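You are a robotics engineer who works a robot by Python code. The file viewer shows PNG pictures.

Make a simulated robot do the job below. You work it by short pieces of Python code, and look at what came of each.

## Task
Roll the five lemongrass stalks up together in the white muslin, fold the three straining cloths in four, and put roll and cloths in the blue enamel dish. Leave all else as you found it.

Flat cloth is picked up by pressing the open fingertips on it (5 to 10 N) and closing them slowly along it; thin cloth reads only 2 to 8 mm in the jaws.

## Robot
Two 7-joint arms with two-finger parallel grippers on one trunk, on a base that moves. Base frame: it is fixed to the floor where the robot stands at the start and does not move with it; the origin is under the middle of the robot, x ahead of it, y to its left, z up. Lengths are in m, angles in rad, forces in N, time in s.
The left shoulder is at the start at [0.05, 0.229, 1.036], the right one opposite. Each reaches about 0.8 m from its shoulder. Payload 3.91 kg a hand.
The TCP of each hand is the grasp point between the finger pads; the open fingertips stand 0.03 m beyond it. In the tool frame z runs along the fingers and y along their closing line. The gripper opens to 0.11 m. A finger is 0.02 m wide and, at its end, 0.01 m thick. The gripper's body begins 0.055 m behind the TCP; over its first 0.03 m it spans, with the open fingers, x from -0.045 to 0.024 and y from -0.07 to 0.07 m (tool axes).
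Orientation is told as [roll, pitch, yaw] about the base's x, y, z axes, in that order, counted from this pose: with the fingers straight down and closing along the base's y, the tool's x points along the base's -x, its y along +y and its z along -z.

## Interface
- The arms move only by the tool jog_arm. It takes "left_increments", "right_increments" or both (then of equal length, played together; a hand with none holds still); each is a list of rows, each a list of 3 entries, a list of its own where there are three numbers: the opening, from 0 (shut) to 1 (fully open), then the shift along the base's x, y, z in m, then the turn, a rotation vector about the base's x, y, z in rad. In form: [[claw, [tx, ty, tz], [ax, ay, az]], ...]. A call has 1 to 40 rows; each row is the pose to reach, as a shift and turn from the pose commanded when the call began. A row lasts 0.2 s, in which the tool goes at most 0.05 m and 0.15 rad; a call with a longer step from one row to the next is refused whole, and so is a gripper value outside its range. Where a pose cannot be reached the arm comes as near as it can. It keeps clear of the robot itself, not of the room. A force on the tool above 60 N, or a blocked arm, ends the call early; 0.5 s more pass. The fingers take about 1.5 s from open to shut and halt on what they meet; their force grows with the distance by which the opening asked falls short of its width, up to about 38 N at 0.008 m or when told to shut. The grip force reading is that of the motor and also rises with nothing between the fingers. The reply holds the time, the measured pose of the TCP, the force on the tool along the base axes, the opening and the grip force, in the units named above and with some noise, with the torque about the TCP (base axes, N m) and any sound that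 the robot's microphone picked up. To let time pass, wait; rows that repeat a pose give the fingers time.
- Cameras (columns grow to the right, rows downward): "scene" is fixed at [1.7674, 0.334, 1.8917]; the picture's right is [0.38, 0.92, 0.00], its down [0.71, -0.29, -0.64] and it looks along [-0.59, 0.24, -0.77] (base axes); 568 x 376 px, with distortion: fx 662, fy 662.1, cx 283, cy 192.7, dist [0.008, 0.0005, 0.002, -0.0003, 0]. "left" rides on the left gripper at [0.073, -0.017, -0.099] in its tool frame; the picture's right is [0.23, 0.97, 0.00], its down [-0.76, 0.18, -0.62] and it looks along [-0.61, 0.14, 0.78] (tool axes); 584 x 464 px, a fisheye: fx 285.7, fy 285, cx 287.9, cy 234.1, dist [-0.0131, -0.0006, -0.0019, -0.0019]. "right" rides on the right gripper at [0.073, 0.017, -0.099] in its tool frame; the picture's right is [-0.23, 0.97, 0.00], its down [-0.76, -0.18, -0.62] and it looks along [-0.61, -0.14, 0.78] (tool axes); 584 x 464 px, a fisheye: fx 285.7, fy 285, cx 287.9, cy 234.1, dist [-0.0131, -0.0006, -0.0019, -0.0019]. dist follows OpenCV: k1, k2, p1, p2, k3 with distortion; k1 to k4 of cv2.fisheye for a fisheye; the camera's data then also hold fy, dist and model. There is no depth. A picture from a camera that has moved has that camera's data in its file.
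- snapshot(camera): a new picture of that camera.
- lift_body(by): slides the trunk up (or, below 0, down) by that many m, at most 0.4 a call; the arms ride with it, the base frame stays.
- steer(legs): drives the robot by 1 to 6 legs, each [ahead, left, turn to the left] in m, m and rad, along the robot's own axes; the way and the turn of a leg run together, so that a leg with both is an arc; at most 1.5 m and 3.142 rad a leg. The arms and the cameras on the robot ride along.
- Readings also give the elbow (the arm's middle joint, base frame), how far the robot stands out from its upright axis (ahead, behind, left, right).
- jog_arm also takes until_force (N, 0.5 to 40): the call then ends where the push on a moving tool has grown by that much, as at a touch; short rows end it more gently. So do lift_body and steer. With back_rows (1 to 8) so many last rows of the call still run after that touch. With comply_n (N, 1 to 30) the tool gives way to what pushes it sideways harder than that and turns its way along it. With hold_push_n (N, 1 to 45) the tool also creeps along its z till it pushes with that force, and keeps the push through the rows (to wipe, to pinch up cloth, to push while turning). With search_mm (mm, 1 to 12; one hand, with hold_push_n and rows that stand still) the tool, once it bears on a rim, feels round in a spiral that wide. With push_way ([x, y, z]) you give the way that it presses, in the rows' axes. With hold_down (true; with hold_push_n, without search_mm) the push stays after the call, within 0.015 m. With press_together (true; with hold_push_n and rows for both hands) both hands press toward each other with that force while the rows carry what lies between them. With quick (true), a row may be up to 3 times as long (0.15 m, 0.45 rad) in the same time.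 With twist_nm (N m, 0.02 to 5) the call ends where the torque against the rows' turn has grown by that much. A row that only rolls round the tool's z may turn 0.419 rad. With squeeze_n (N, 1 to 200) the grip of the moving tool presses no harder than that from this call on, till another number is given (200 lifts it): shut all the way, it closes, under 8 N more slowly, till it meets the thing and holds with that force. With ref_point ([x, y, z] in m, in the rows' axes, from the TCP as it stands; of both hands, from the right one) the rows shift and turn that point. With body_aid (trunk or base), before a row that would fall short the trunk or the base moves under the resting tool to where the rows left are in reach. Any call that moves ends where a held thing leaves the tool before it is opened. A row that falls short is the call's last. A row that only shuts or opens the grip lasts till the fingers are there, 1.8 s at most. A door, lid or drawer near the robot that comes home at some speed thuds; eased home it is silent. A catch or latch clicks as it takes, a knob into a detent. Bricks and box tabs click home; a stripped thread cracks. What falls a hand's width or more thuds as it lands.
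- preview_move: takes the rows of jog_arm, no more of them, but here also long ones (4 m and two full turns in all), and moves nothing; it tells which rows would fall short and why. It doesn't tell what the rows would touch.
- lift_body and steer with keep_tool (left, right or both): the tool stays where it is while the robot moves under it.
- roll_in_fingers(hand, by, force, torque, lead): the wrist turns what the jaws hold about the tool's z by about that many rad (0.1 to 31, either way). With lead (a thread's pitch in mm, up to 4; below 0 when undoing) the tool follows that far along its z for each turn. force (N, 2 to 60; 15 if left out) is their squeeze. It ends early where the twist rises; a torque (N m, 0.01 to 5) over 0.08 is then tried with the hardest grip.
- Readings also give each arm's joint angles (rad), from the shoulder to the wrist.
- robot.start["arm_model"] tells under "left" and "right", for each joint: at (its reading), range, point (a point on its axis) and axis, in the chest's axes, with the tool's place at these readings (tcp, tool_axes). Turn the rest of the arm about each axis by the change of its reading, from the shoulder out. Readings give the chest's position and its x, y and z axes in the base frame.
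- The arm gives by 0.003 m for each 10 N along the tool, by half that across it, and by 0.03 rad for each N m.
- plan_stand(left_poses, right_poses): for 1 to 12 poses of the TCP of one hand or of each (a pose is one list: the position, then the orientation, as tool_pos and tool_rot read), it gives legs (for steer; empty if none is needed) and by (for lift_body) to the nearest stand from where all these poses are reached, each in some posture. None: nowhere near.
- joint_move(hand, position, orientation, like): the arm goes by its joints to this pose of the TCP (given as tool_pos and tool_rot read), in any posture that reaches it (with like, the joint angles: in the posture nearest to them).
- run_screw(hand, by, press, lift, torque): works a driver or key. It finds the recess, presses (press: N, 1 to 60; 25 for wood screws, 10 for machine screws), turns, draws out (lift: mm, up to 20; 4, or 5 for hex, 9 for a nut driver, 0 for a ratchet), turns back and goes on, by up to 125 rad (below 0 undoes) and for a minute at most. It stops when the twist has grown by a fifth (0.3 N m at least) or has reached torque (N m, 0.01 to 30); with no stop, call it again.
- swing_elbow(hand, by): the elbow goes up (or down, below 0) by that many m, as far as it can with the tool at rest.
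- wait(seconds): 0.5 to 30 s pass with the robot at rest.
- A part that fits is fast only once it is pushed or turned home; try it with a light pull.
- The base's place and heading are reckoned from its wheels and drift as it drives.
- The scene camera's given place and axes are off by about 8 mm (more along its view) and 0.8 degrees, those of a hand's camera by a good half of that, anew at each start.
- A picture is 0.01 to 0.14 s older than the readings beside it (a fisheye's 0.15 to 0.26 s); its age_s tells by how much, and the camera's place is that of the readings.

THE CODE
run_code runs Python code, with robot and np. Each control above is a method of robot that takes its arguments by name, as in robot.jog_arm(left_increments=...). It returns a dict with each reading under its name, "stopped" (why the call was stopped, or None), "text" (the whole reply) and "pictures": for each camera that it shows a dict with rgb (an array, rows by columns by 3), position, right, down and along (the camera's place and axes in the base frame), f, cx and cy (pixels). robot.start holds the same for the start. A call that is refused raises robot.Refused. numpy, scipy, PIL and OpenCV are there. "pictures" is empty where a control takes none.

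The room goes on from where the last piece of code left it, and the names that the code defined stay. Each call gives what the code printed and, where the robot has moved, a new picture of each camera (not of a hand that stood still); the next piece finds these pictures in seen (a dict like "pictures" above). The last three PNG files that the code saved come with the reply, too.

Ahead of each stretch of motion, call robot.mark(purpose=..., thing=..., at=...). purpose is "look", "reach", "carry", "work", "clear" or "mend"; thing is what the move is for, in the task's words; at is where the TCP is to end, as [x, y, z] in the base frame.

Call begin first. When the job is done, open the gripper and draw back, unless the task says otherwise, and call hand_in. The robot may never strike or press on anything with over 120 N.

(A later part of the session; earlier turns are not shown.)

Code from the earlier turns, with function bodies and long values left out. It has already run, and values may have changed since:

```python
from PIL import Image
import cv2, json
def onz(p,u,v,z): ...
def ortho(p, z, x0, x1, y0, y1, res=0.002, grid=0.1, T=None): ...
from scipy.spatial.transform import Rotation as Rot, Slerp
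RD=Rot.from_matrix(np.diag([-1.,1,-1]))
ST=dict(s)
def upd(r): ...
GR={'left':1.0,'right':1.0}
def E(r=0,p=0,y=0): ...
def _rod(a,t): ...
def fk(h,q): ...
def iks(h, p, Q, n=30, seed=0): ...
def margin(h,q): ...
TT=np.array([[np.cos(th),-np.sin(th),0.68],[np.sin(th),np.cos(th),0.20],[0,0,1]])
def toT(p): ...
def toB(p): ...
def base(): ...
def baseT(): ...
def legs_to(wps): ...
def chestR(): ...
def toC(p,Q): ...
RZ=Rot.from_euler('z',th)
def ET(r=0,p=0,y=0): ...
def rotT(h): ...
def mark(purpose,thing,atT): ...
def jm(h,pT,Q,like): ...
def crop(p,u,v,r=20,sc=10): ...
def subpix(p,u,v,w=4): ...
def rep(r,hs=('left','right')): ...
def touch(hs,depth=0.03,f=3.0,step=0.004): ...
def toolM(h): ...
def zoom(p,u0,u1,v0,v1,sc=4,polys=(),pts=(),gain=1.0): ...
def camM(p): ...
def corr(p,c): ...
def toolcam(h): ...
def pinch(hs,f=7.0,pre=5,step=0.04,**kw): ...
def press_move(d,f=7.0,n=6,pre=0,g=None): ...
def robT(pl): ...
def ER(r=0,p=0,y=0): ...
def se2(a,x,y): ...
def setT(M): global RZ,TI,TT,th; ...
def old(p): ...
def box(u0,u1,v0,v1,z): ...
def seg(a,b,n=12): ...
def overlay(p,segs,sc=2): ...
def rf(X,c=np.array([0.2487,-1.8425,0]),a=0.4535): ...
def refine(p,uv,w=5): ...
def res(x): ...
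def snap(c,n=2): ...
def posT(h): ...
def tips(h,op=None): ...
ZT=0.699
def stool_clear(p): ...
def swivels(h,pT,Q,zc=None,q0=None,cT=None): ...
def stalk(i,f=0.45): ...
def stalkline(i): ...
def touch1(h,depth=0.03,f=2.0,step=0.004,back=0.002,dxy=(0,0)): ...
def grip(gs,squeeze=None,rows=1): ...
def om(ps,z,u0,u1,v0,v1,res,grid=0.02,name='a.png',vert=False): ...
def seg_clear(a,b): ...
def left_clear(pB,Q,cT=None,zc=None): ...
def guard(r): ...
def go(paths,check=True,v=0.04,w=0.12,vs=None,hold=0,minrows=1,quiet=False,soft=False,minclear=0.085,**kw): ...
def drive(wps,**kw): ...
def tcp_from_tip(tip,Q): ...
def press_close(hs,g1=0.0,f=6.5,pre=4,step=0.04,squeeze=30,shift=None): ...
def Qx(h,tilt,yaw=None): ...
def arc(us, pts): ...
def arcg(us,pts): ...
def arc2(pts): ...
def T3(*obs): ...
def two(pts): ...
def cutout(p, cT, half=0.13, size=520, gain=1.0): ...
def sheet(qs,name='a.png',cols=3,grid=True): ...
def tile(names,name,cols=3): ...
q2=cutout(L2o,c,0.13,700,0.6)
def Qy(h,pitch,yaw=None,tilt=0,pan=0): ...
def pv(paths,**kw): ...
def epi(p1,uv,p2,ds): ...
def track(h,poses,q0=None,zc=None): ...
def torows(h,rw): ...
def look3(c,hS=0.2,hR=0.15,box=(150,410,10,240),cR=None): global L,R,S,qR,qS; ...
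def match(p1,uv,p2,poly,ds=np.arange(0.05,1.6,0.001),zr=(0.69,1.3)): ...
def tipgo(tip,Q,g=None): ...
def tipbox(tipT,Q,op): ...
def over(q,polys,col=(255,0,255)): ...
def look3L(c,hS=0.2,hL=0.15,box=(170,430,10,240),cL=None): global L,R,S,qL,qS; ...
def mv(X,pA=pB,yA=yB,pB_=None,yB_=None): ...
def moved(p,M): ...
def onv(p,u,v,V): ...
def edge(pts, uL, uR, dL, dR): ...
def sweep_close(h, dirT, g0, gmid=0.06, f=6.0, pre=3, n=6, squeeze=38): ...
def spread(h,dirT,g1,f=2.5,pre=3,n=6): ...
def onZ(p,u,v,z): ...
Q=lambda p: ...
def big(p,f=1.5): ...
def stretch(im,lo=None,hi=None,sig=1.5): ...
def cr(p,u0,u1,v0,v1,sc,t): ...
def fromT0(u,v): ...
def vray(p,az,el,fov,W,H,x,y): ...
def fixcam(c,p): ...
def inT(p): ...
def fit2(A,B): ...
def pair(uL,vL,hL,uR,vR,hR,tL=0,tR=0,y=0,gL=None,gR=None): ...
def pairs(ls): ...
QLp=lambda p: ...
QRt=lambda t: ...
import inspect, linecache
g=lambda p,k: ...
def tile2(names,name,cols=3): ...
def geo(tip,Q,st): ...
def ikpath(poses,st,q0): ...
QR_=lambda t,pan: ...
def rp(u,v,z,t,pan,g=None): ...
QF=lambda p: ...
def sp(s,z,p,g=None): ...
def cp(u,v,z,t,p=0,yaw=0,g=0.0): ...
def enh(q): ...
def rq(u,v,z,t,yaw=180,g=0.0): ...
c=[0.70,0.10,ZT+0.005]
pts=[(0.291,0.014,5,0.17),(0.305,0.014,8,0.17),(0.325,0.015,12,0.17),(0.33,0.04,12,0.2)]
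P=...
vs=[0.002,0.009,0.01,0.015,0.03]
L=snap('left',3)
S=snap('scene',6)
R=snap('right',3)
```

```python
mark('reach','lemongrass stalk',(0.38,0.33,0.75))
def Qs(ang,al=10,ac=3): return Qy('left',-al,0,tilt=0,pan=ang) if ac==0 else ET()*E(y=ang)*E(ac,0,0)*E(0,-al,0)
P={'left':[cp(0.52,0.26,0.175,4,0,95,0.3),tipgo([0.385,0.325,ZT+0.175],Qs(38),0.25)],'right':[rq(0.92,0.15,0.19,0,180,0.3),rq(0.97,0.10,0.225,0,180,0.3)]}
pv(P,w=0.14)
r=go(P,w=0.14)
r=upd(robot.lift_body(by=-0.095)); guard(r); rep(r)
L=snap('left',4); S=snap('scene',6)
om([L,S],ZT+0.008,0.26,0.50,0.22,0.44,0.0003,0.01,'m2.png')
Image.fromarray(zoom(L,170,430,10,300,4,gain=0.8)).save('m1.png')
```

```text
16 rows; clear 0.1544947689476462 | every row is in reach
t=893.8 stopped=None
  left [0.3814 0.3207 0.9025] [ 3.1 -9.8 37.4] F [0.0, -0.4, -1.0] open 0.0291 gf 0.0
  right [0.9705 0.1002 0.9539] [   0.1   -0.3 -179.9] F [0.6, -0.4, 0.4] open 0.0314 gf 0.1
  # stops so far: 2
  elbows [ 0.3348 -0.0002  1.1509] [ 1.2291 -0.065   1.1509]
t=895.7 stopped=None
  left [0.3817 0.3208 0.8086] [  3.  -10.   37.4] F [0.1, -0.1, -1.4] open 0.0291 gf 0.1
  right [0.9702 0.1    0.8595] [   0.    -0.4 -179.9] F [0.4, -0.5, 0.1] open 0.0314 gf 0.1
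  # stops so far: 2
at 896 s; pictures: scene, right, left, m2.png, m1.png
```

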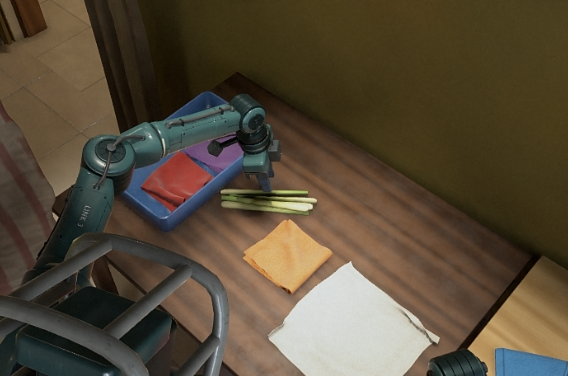

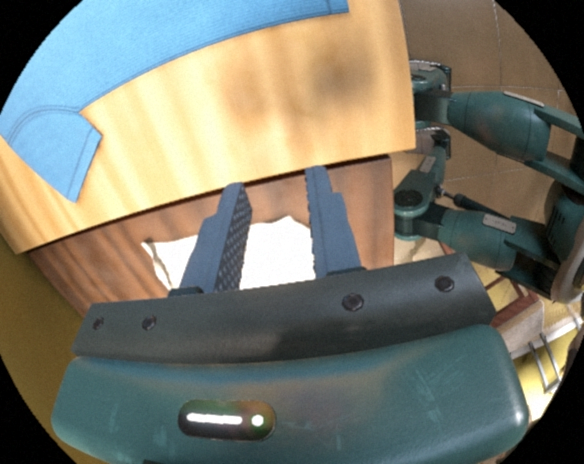

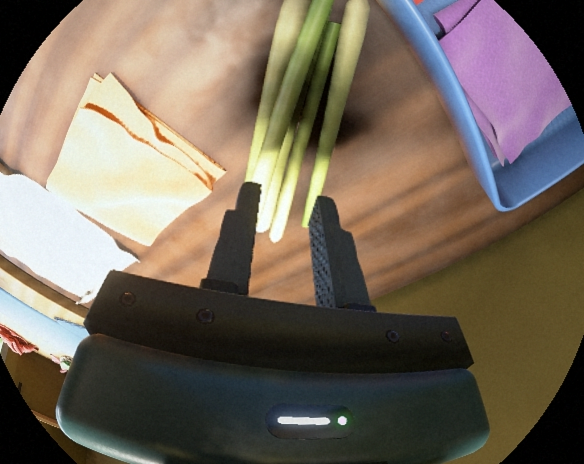

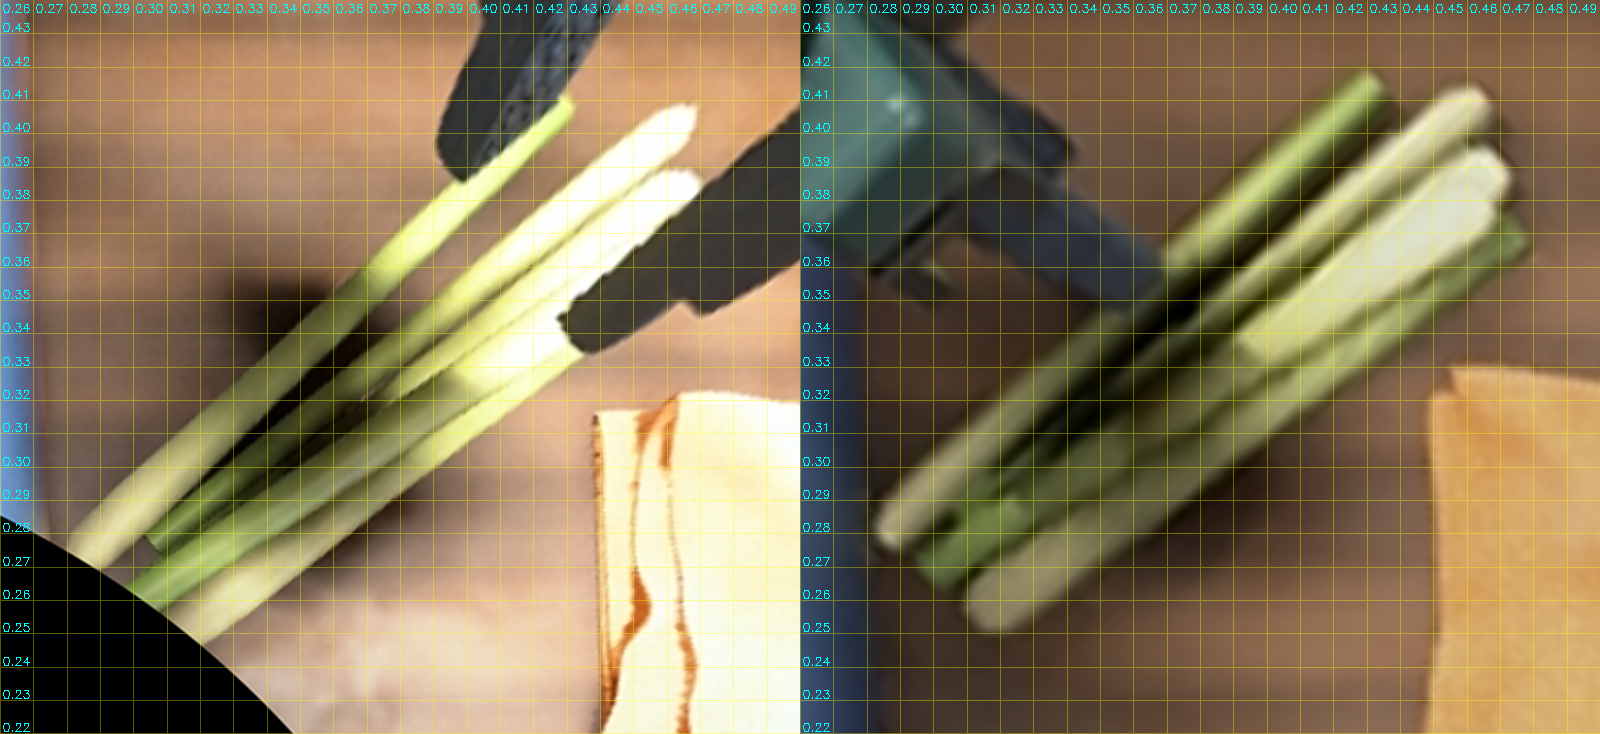

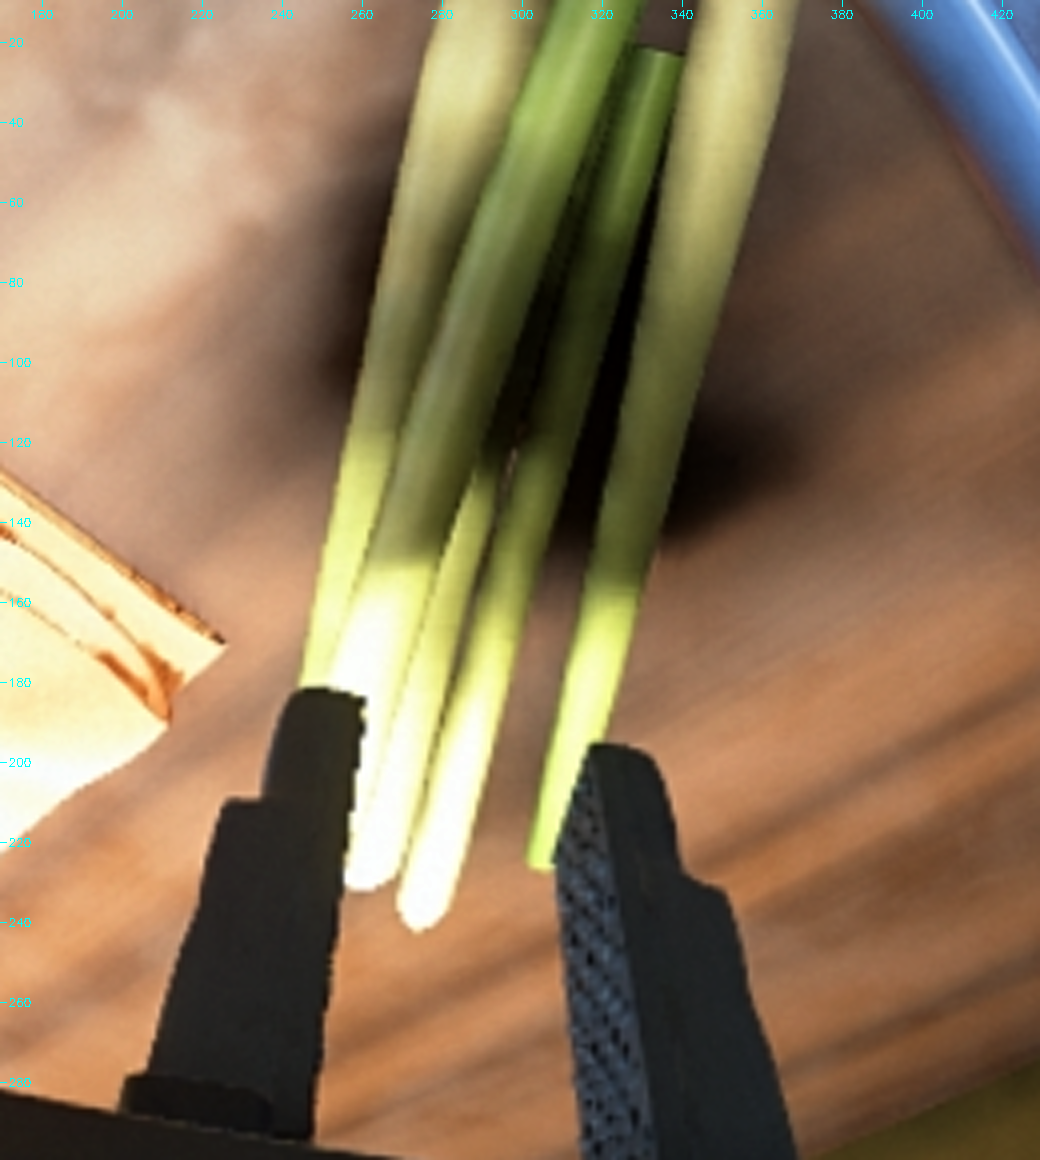

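```python
def line_on(p,uvs,z): return np.array([toT(onz(p,u,v,z))[:2] for u,v in uvs])
def fitl(P):
    c=P.mean(0); d=np.linalg.svd(P-c)[2][0]; d*=np.sign(d[0]); return c,np.degrees(np.arctan2(d[1],d[0]))
Tl=[(312,14),(293,70),(280,115),(268,158)]; Ts=[(224,196.8),(250,200),(280,204),(303,207.5)]
for z in (0.012,0.016,0.02,0.024):
    c1,a1=fitl(line_on(L,Tl,ZT+z)); P2=line_on(S,Ts,ZT+z); n=np.array([-np.sin(np.radians(a1)),np.cos(np.radians(a1))])
    print(z,c1,round(a1,1),((P2-c1)@n).round(4),line_on(S,[(220.5,196.5),(307.5,207.8)],ZT+z))
Dl=[(355,14),(341,80),(328,130),(317,180),(305,222)]; Ds=[(224,191.2),(260,191.3),(303,192)]
c1,a1=fitl(line_on(L,Dl,ZT+0.0065)); n=np.array([-np.sin(np.radians(a1)),np.cos(np.radians(a1))]); print('D',c1,a1,((line_on(S,Ds,ZT+0.0065)-c1)@n).round(4),line_on(S,[(219.5,191),(306.7,192)],ZT+0.0065))
Cl=[(334,25),(318,80),(302,130),(288,185),(276,235)]
print('C',fitl(line_on(L,Cl,ZT+0.0065)))
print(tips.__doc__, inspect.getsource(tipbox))
```

```text
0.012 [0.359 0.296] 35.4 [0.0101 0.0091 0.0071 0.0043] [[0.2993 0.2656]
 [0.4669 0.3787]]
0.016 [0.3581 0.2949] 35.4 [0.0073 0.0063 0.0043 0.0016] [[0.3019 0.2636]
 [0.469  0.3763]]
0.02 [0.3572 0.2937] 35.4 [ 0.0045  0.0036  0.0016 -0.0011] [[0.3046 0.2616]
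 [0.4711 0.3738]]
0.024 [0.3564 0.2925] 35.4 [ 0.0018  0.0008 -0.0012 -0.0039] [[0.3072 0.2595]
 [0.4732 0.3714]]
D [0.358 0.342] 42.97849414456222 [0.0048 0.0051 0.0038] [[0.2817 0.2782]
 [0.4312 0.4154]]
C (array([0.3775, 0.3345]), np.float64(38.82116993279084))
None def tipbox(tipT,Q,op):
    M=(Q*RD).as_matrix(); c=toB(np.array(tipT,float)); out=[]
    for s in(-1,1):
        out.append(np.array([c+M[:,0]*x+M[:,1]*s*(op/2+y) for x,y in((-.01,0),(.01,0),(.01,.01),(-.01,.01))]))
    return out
at 896 s; pictures: none, as the robot has not moved
```

```python
Q=Qs(35.4,8,1)
mark('reach','lemongrass stalk',(0.395,0.321,0.745))
r=go({'left':[tipgo([0.397,0.322,ZT+0.045],Q,0.24),tipgo([0.397,0.322,ZT+0.026],Q,0.24)]},vs=[0.02,0.012])
r=touch1('left',depth=0.016,f=1.8,step=0.002,back=0.001)
L=snap('left',2); a=zoom(L,190,410,60,290,4,gain=0.9)
r=grip({'left':0.0},squeeze=9)
L=snap('left',2)
Image.fromarray(np.hstack([a,zoom(L,190,410,60,290,4,gain=0.9)])).save('m1.png')
```

```text
t=896.9 stopped=None
  left [0.394  0.3187 0.7537] [ 0.9 -7.9 35.2] F [-0.3, -0.5, -1.2] open 0.026 gf 0.0
  # stops so far: 2
  elbows [0.3555 0.0134 1.026 ] [ 1.2284 -0.0642  1.0581]
t=898.8 stopped=None
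  left [0.3937 0.3196 0.7504] [ 0.9 -7.9 35.2] F [-0.2, -0.3, -1.3] open 0.026 gf 0.1
  # a touch in row 4; it went on from row 9
  # stops so far: 2
t=900.2 stopped=None
  left [0.3936 0.3196 0.7504] [ 0.9 -7.9 35.2] F [-0.4, -0.2, -1.3] open 0.0137 gf 7.0
  # stops so far: 2
at 900 s; pictures: scene, left, m1.png
```

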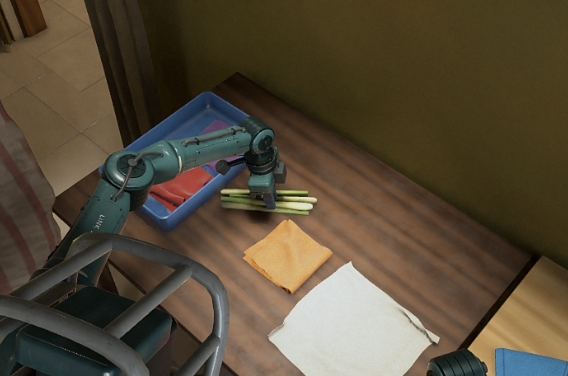

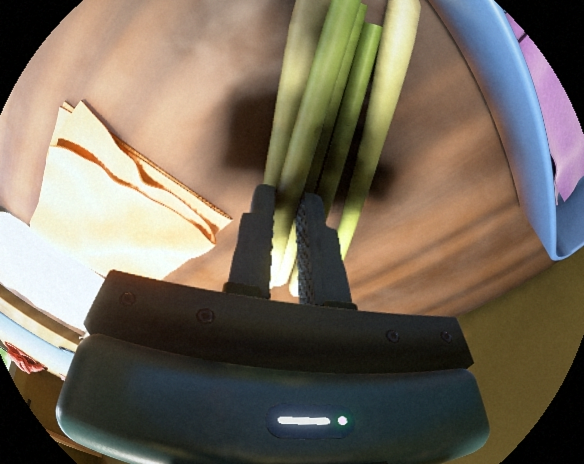

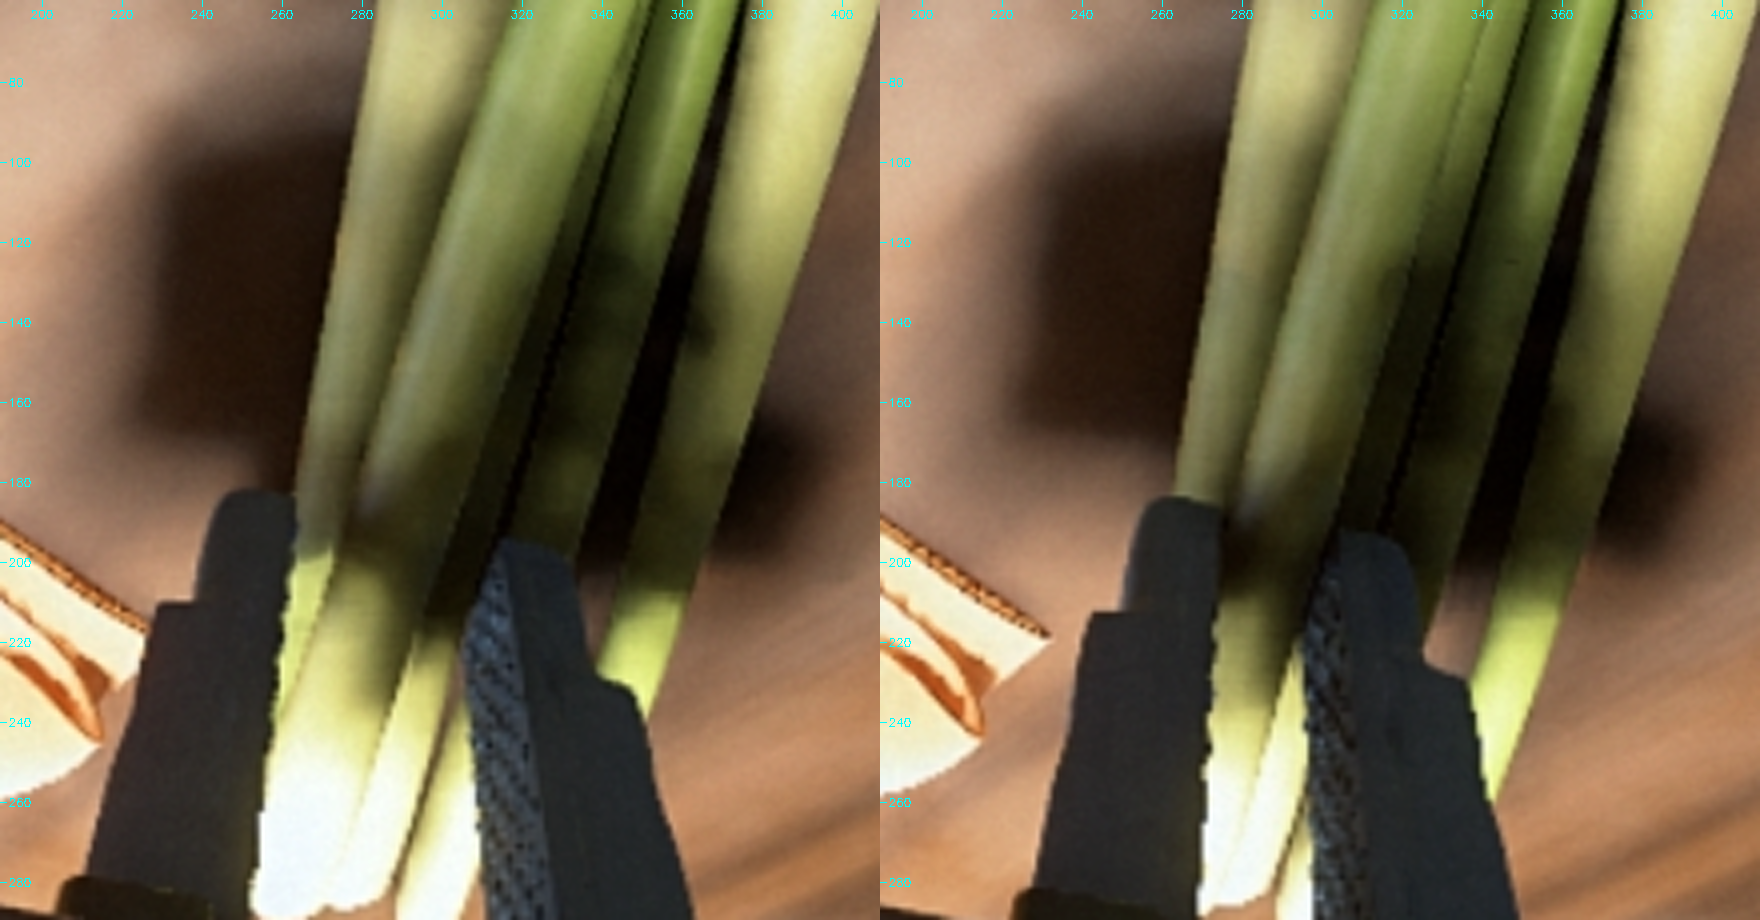

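```python
mark('carry','lemongrass stalk',(0.747,0.201,0.74))
Q0=Qs(0,8,1)
def carry_stalk(u,v,z,Qa,Qb):
    p=posT('left'); ax=RZ.inv().apply((Qa*RD).as_matrix()[:,2]); t=p+ax*0.03
    P={'left':[tipgo([t[0]+0.003,t[1]-0.002,ZT+0.052],Qa),tipgo([0.56,0.265,ZT+0.065],Slerp([0,1],Rot.concatenate([Qa,Qb]))(0.55)),tipgo([u-0.01,v+0.002,ZT+0.052],Qb),tipgo([u,v,ZT+z],Qb)]}
    return go(P,vs=[0.018,0.04,0.04,0.018],hold=1)
r=carry_stalk(0.747,0.201,0.02,Q,Q0)
assert r['left_opening']>0.009
r=touch1('left',0.014,f=1.2,step=0.002,back=0.0005)
L=snap('left',2); S=snap('scene',3)
om([L,S],ZT+0.008,0.60,0.88,0.12,0.30,0.0004,0.02,'m1.png',vert=True)
```

```text
t=903.6 stopped=None
  left [0.7435 0.1994 0.7487] [ 1.4 -8.1 -0. ] F [-0.3, -0.4, -1.3] open 0.0137 gf 7.2
  # stops so far: 2
  elbows [0.4708 0.0583 1.043 ] [ 1.2284 -0.0644  1.0591]
t=905.8 stopped=None
  left [0.7431 0.1993 0.7395] [ 1.4 -8.1 -0. ] F [-0.1, -0.1, -0.7] open 0.0137 gf 7.4
  # a touch in row 7; it went on from row 8
  # stops so far: 2
at 906 s; pictures: scene, left, m1.png
```

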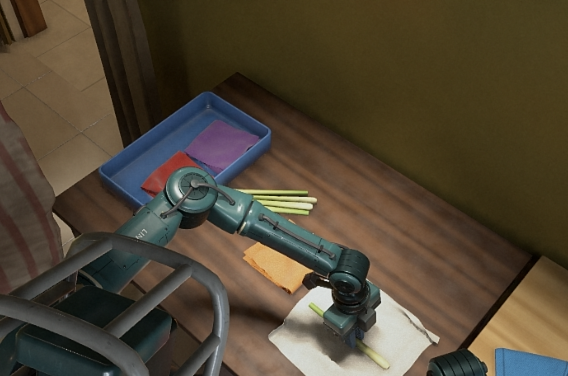

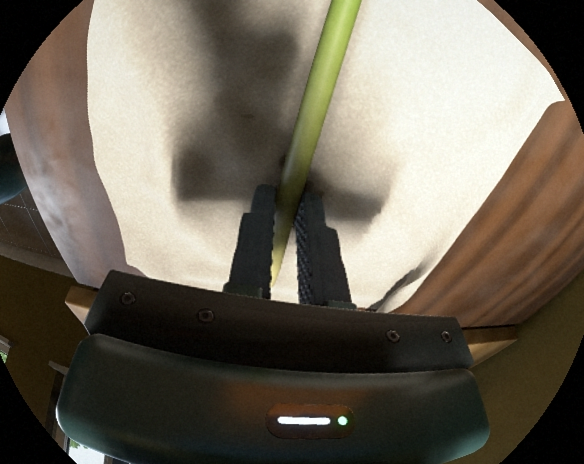

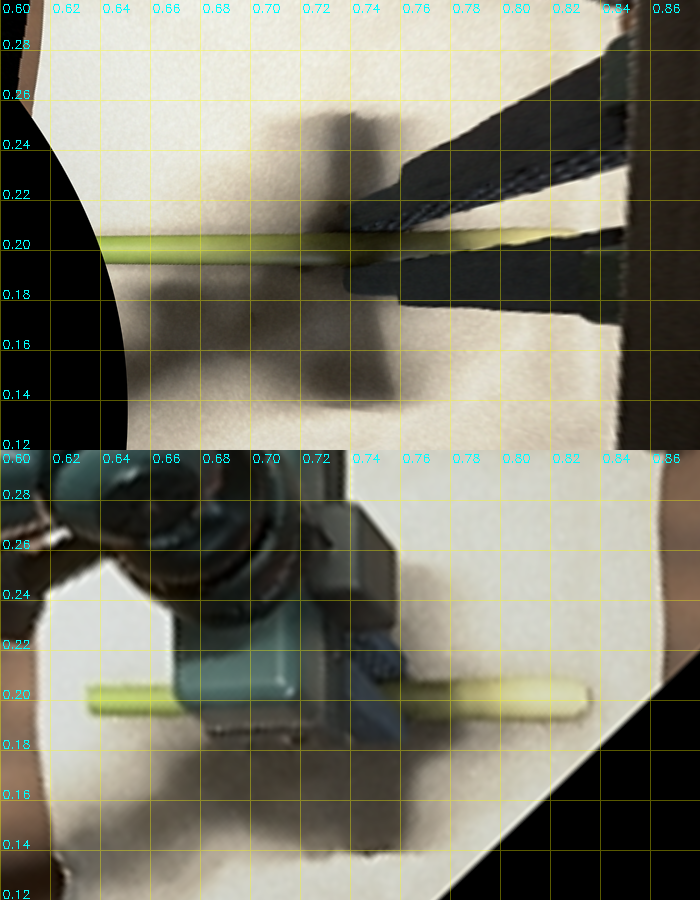

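```python
r=grip({'left':0.21})
def back_to(u,v,Q,g,z=0.04):
    p=posT('left'); t=p+RZ.inv().apply((Q0*RD).as_matrix()[:,2])*0.03
    mark('reach','lemongrass stalk',(u,v,0.738))
    P={'left':[tipgo([t[0]-0.003,t[1],ZT+0.055],Q0,GR['left']),tipgo([0.56,0.27,ZT+0.07],Slerp([0,1],Rot.concatenate([Q0,Q]))(0.5),g),tipgo([u+0.004,v,ZT+z+0.015],Q,g),tipgo([u,v,ZT+z],Q,g)]}
    return go(P,vs=[0.02,0.045,0.045,0.018],hold=1)
Q=Qs(43,10,2); nD=np.array([-np.sin(np.radians(43)),np.cos(np.radians(43))])
p=np.array([0.351,0.3355])+nD*0.0068
r=back_to(p[0],p[1],Q,0.2)
L=snap('left',3)
def om_tip(L,tip,Q,op,z,name,u0=0.28,u1=0.48,v0=0.24,v1=0.42,res=0.0002):
    im=np.ascontiguousarray(ortho(L,ZT+z,u0,u1,v0,v1,res,0.01,TT))
    for B in tipbox(tip,Q,op):
        P=np.array([toT(b)[:2] for b in B]); cv2.polylines(im,[np.c_[(P[:,0]-u0)/res,(v1-P[:,1])/res].round().astype(np.int32)],True,(255,0,0),1)
    Image.fromarray(im).save(name)
om_tip(L,[p[0],p[1],ZT],Q,0.022,0.0065,'m1.png')
```

```text
t=906.6 stopped=None
  left [0.7431 0.1993 0.7396] [ 1.4 -8.1 -0. ] F [-0.1, -0.4, -1.1] open 0.0227 gf 0.1
  # stops so far: 2
t=909.9 stopped=None
  left [0.3437 0.3359 0.7681] [ 1.9 -9.7 42.5] F [-0.2, -0.3, -1.2] open 0.0227 gf 0.2
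  # stops so far: 2
  elbows [0.3653 0.0185 1.017 ] [ 1.2284 -0.0644  1.0591]
at 910 s; pictures: scene, left, m1.png
```

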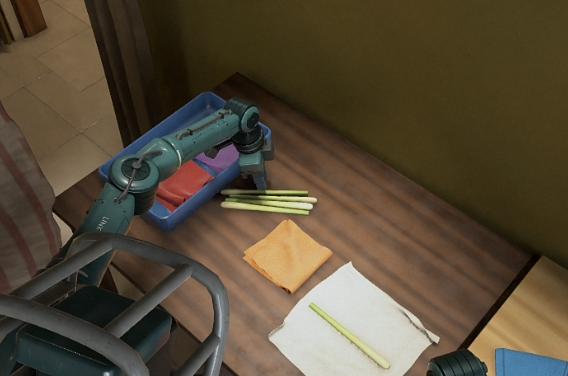

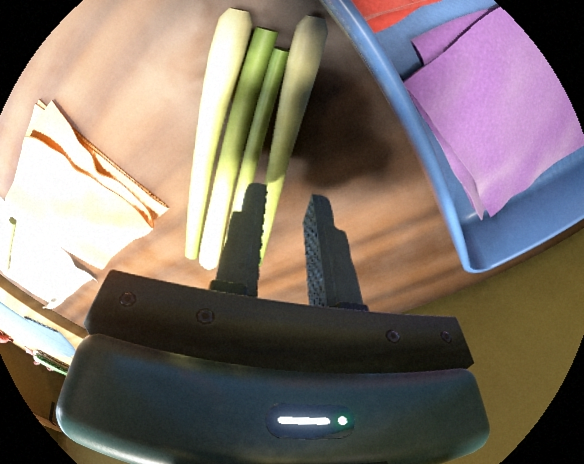

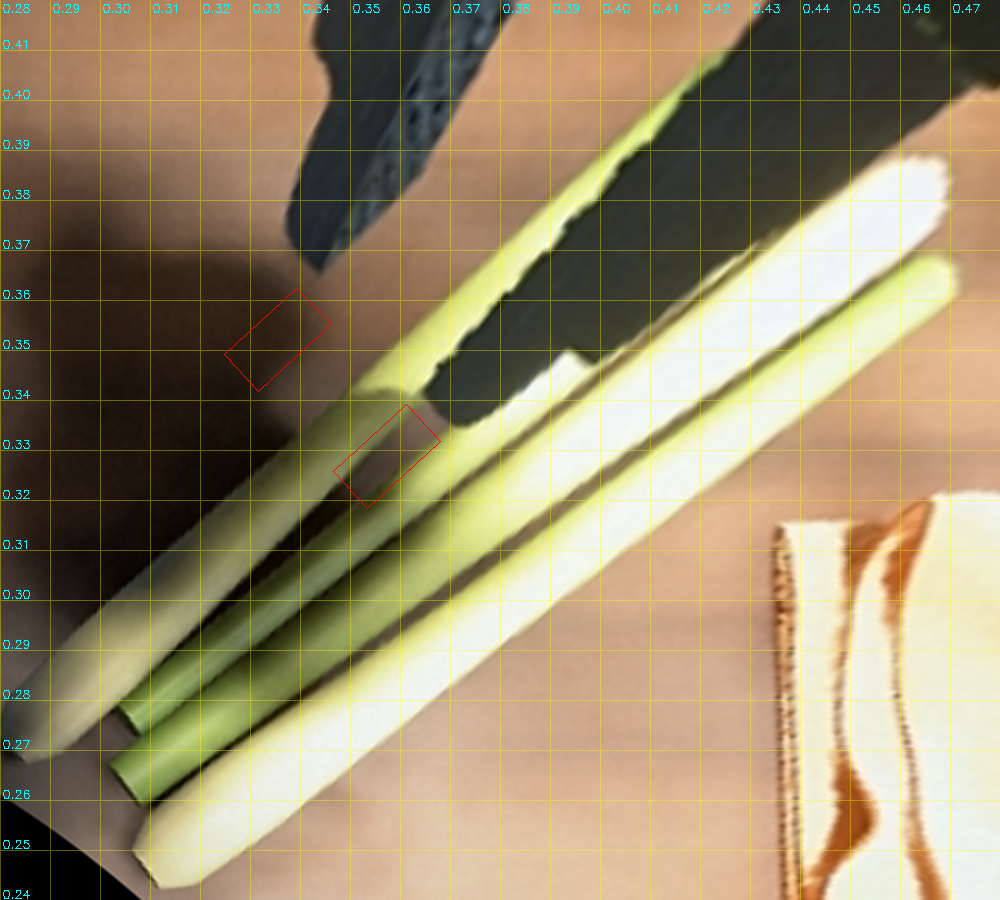

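```python
r=go({'left':[tipgo([p[0],p[1],ZT+0.024],Q,0.2)]},v=0.012)
r=touch1('left',depth=0.02,f=3.0,step=0.0025,back=0.001)
L=snap('left',2); a=zoom(L,190,410,60,290,4,gain=0.9)
Image.fromarray(a).save('m1.png')
```

```text
t=910.6 stopped=None
  left [0.3421 0.3369 0.7534] [  1.9 -10.1  42.5] F [0.0, -0.4, -1.2] open 0.0227 gf 0.0
  # stops so far: 2
  elbows [0.3717 0.0204 1.007 ] [ 1.2284 -0.0644  1.0591]
t=912.4 stopped=None
  left [0.3427 0.3367 0.7501] [  2.  -10.2  42.5] F [-0.1, -0.4, -1.2] open 0.0227 gf 0.1
  # a touch in row 4; it went on from row 9
  # stops so far: 2
at 912 s; pictures: scene, left, m1.png
```

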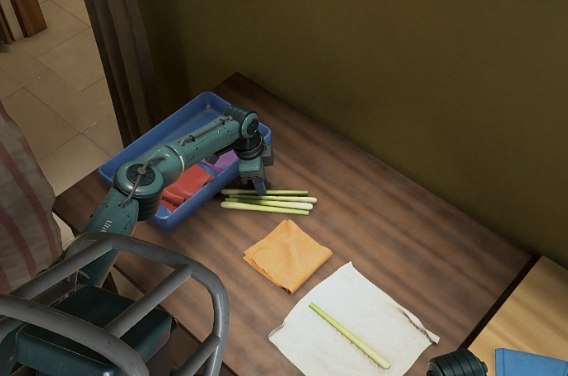

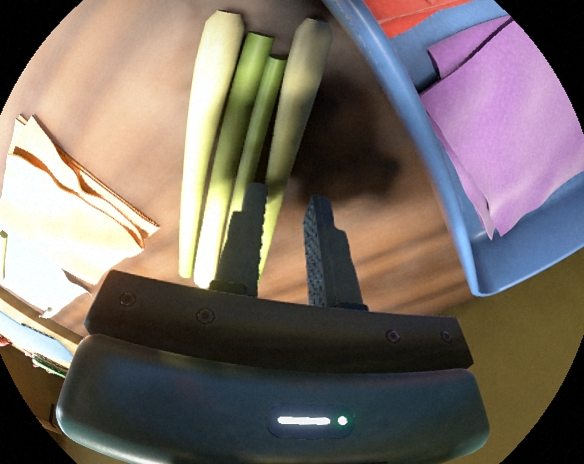

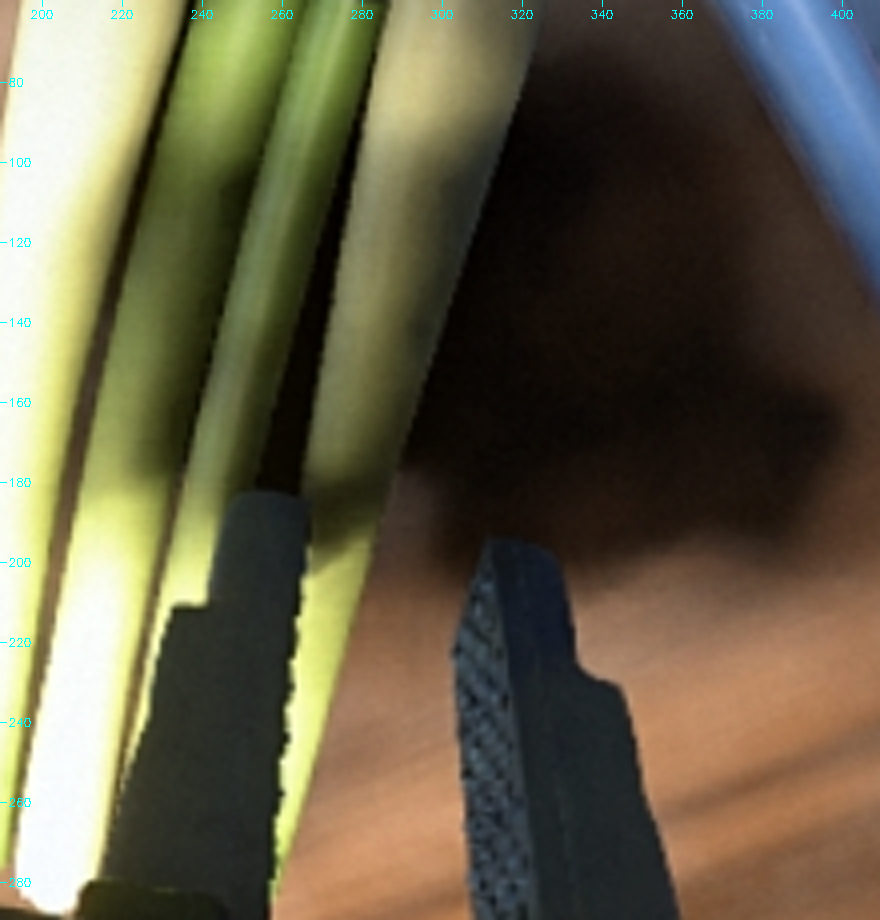

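```python
r=go({'left':[tipgo([p[0]+nD[0]*0.005,p[1]+nD[1]*0.005,ZT+0.0195],Q,0.2)]},v=0.002,soft=True)
r=touch1('left',depth=0.014,f=3.5,step=0.002,back=0.001,dxy=nD*0.007)
L=snap('left',2); a=zoom(L,190,410,60,290,4,gain=0.9)
Image.fromarray(a).save('m1.png')
```

```text
t=913.7 stopped=None
  left [0.34   0.3401 0.7487] [  1.9 -10.2  42.9] F [0.1, -0.6, 0.9] open 0.023 gf 0.7
  # stops so far: 2
  elbows [0.3844 0.0258 1.001 ] [ 1.2284 -0.0644  1.0591]
t=915.1 stopped=None
  left [0.3397 0.3402 0.7485] [  1.9 -10.1  42.9] F [-0.1, -0.2, 0.2] open 0.023 gf 0.1
  # a touch in row 3; it went on from row 8
  # stops so far: 2
at 915 s; pictures: scene, left, m1.png
```

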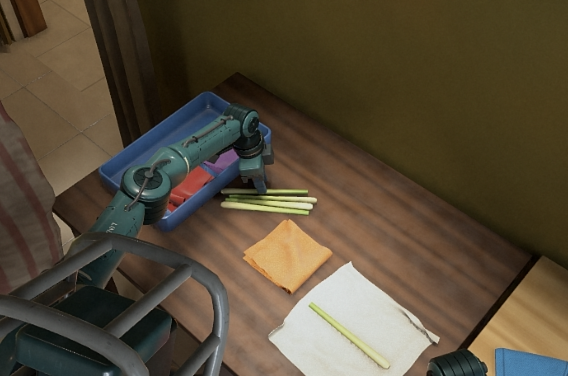

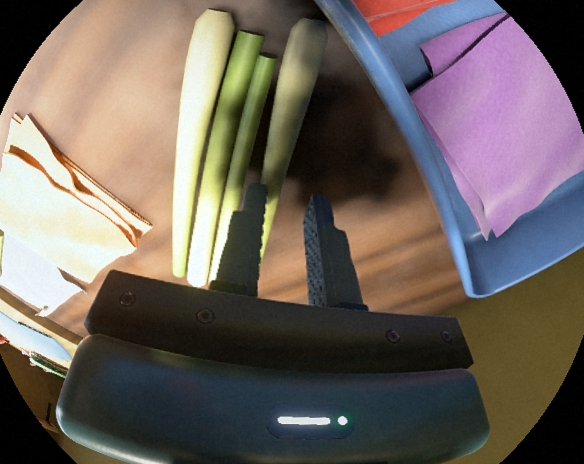

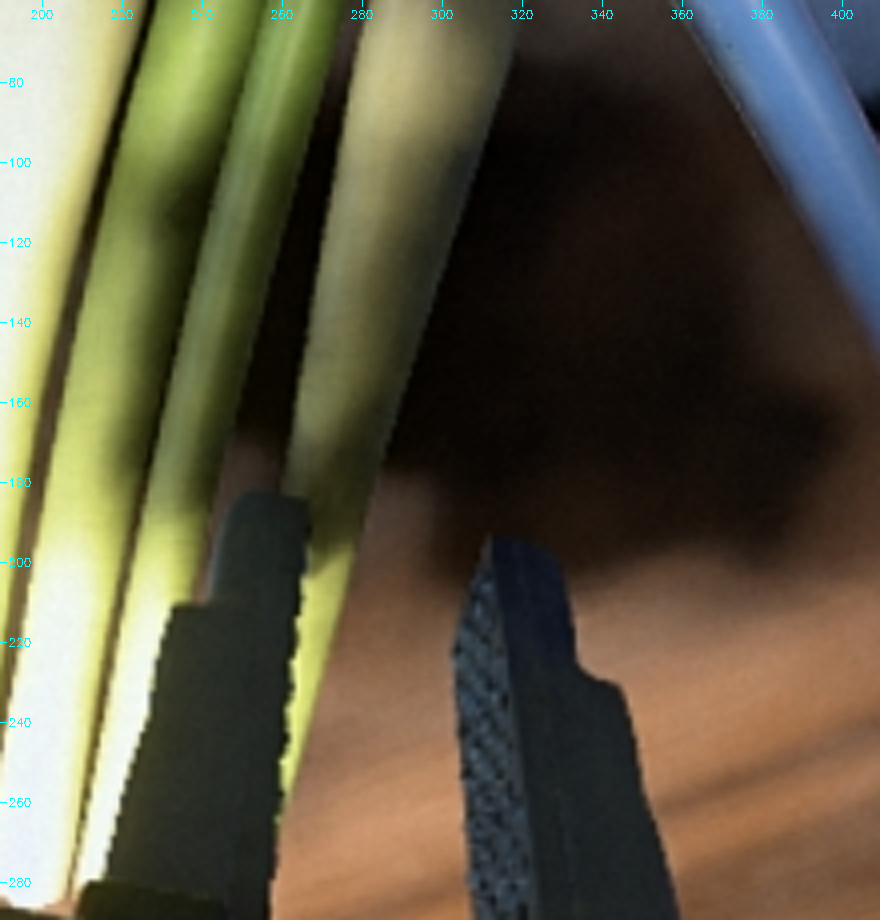

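```python
q=p+nD*0.017
r=go({'left':[tipgo([q[0],q[1],ZT+0.0195],Q,0.2)]},v=0.004,soft=True,quiet=True)
q2=p+nD*0.003
r=go({'left':[tipgo([q[0],q[1],ZT+0.026],Q,0.2),tipgo([q2[0],q2[1],ZT+0.027],Q,0.26)]},v=0.008,hold=1)
L=snap('left',3)
om_tip(L,[q2[0]+nD[0]*0.003,q2[1]+nD[1]*0.003,ZT],Q,0.0286,0.0065,'m1.png')
```

```text
NOT RUN: left hand would fall short: row 3, 4 (row 3: the arm is stretched; short by 0.005 m and 0.0 rad; the last pose is in reach with the trunk moved by -0.05 m; with body_aid the robot looks for a place from which the rows are in reach)
Traceback (most recent call last):
  File "code305", line 2, in <module>
    r=go({'left':[tipgo([q[0],q[1],ZT+0.0195],Q,0.2)]},v=0.004,soft=True,quiet=True)
  File "code56", line 32, in go
    print('NOT RUN:',t); raise RuntimeError('preview')
                         ^^^^^^^^^^^^^^^^^^^^^^^^^^^^^
RuntimeError: preview
at 915 s; pictures: scene
```

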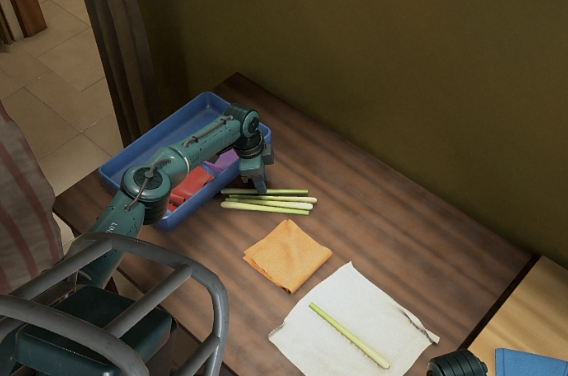

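```python
import linecache
L=snap('left',3); S=snap('scene',3)
print(posT('left'),ST['left_force'] if 'left_force' in ST else list(ST.keys()))
Image.fromarray(L['rgb']).resize((1168,928)).save('m1.png')
om([S],ZT+0.006,0.0,0.9,0.0,0.6,0.0007,0.05,'m2.png')
Image.fromarray(zoom(L,190,410,60,290,4,gain=0.9)).save('m3.png')
```

```text
[0.3397 0.3402 0.7485] ['stopped', 'text', 'clock', 'left_tool_pos', 'left_tool_rot', 'left_ft_force', 'left_torque', 'left_opening', 'left_finger_force', 'left_joint angles', 'left_elbow', 'right_tool_pos', 'right_tool_rot', 'right_ft_force', 'right_torque', 'right_opening', 'right_finger_force', 'right_joint angles', 'right_elbow', 'trunk travel left (down, up)', 'robot x, y, heading', 'stands out', 'chest position', 'chest axes', 'pictures', 'arm_model', "right joints allow a turn about the tool's z of", "left joints allow a turn about the tool's z of", 'cut short', 'stopped in row 5 (left hand)', 'left_mean force', 'right_mean force', 'a touch in row 6; it went on from row 8', 'a touch in row 7; it went on from row 8', 'the left forearm leant on something, up to 19 N', 'the left forearm leant on something, up to 21 N', 'stops so far', 'stopped in leg 1', 'the left forearm leant on something, up to 29 N', 'stopped in row 4 (left hand)', 'the left forearm leant on something, up to 23 N', 'a touch in row 4; it went on from row 5', 'stopped in row 13 (right hand)', 'stopped in row 7 (right hand)', 'stopped in row 4 (right hand)', 'a touch in row 4; it went on from row 6', 'stopped in row 11 (left hand)', 'left hand out of reach, approached as far as the arm can', 'a touch in row 4; it went on from row 9', 'a touch in row 3; it went on from row 8']
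at 915 s; pictures: m1.png, m2.png, m3.png
```

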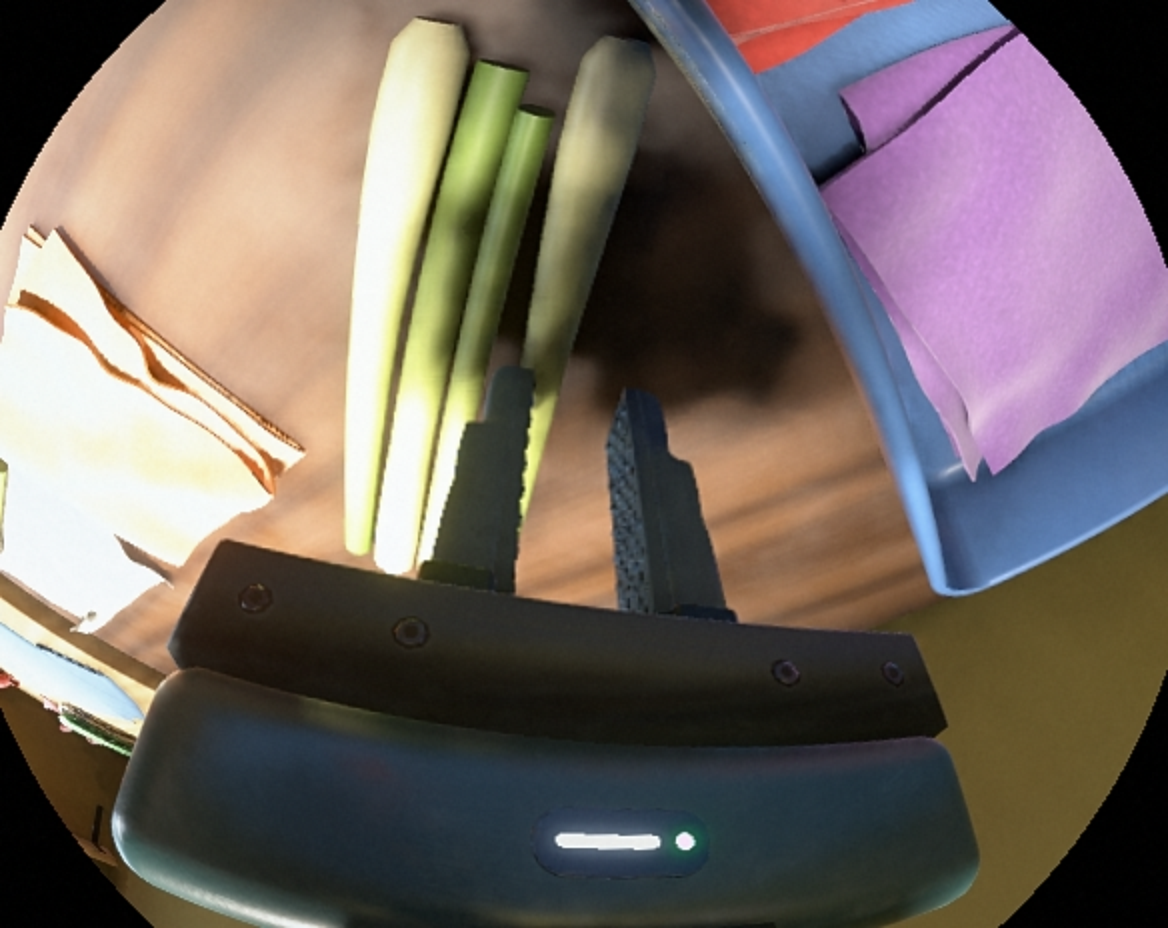

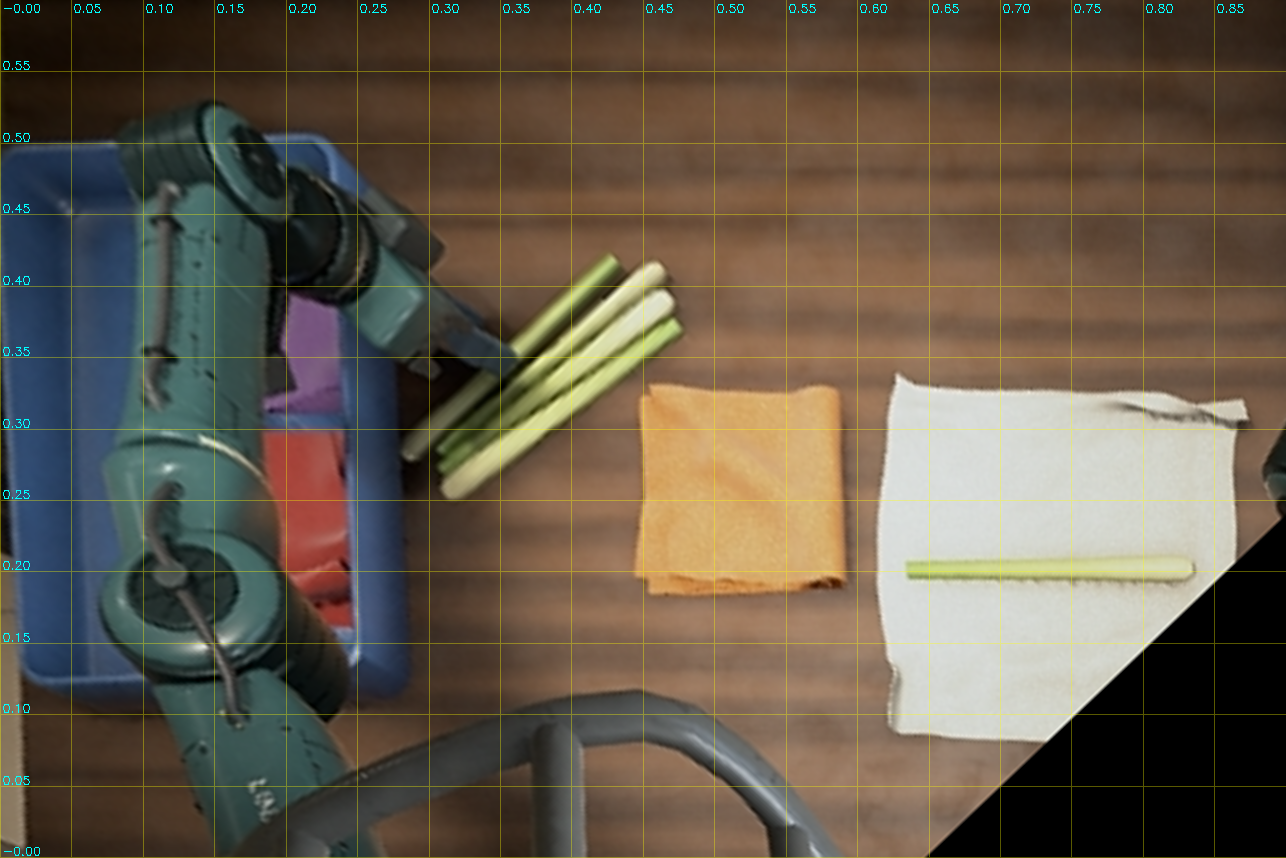

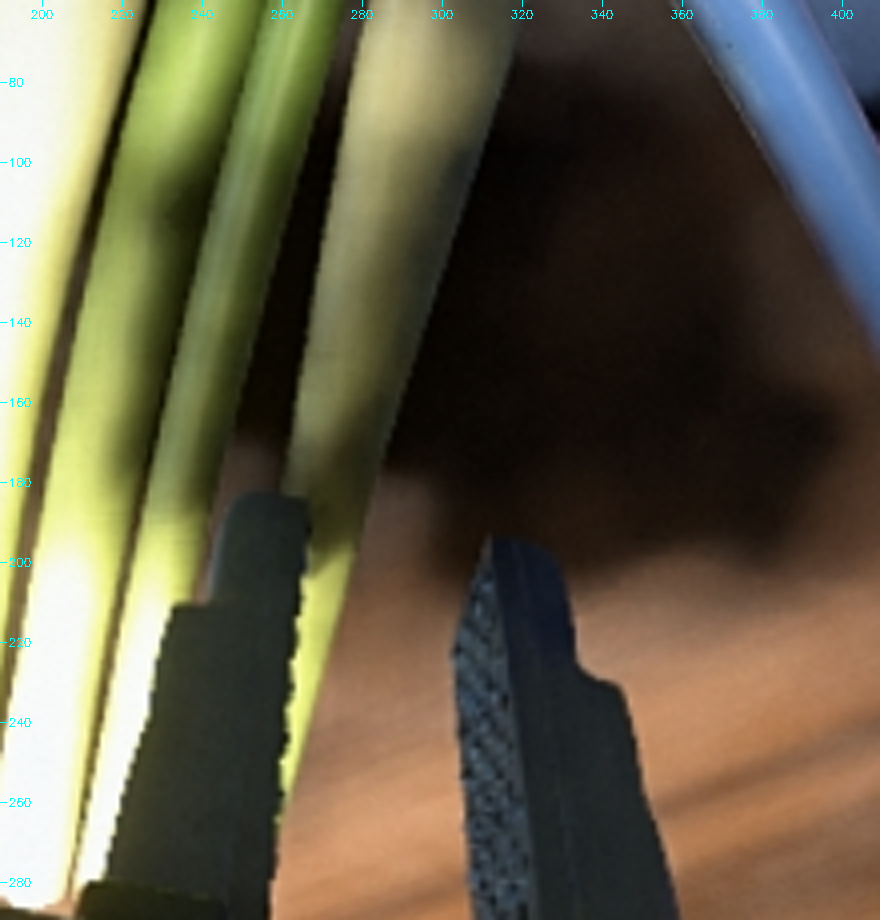

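```python
print(ST['left_ft_force'],ST.get('left_mean force'))
mark('reach','lemongrass stalk',(0.341,0.340,0.738))
t0=posT('left')+RZ.inv().apply((Q*RD).as_matrix()[:,2])*0.03; print('tip',t0,(t0[:2]-p)@nD)
r=go({'left':[tipgo([t0[0],t0[1],t0[2]-0.0005],Q,0.15),tipgo([t0[0],t0[1],t0[2]-0.0005],Q,0.1),tipgo([t0[0],t0[1],t0[2]-0.0005],Q,0.05),tipgo([t0[0],t0[1],t0[2]-0.0005],Q,0.0)]},v=0.004,soft=True,hold=1)
L=snap('left',3)
Image.fromarray(zoom(L,190,410,60,290,4,gain=0.9)).save('m1.png')
```

```text
[-0.1, -0.2, 0.2] [-0.07, -0.27, -0.92]
tip [0.3428 0.3445 0.719 ] 0.005370633954565388
t=916.6 stopped=None
  left [0.3399 0.3398 0.7486] [ 2.2 -9.7 42.7] F [0.3, -0.8, 1.2] open 0.0059 gf 0.5
  # stops so far: 2
  elbows [0.3828 0.0255 1.001 ] [ 1.2284 -0.0644  1.0591]
at 917 s; pictures: scene, left, m1.png
```

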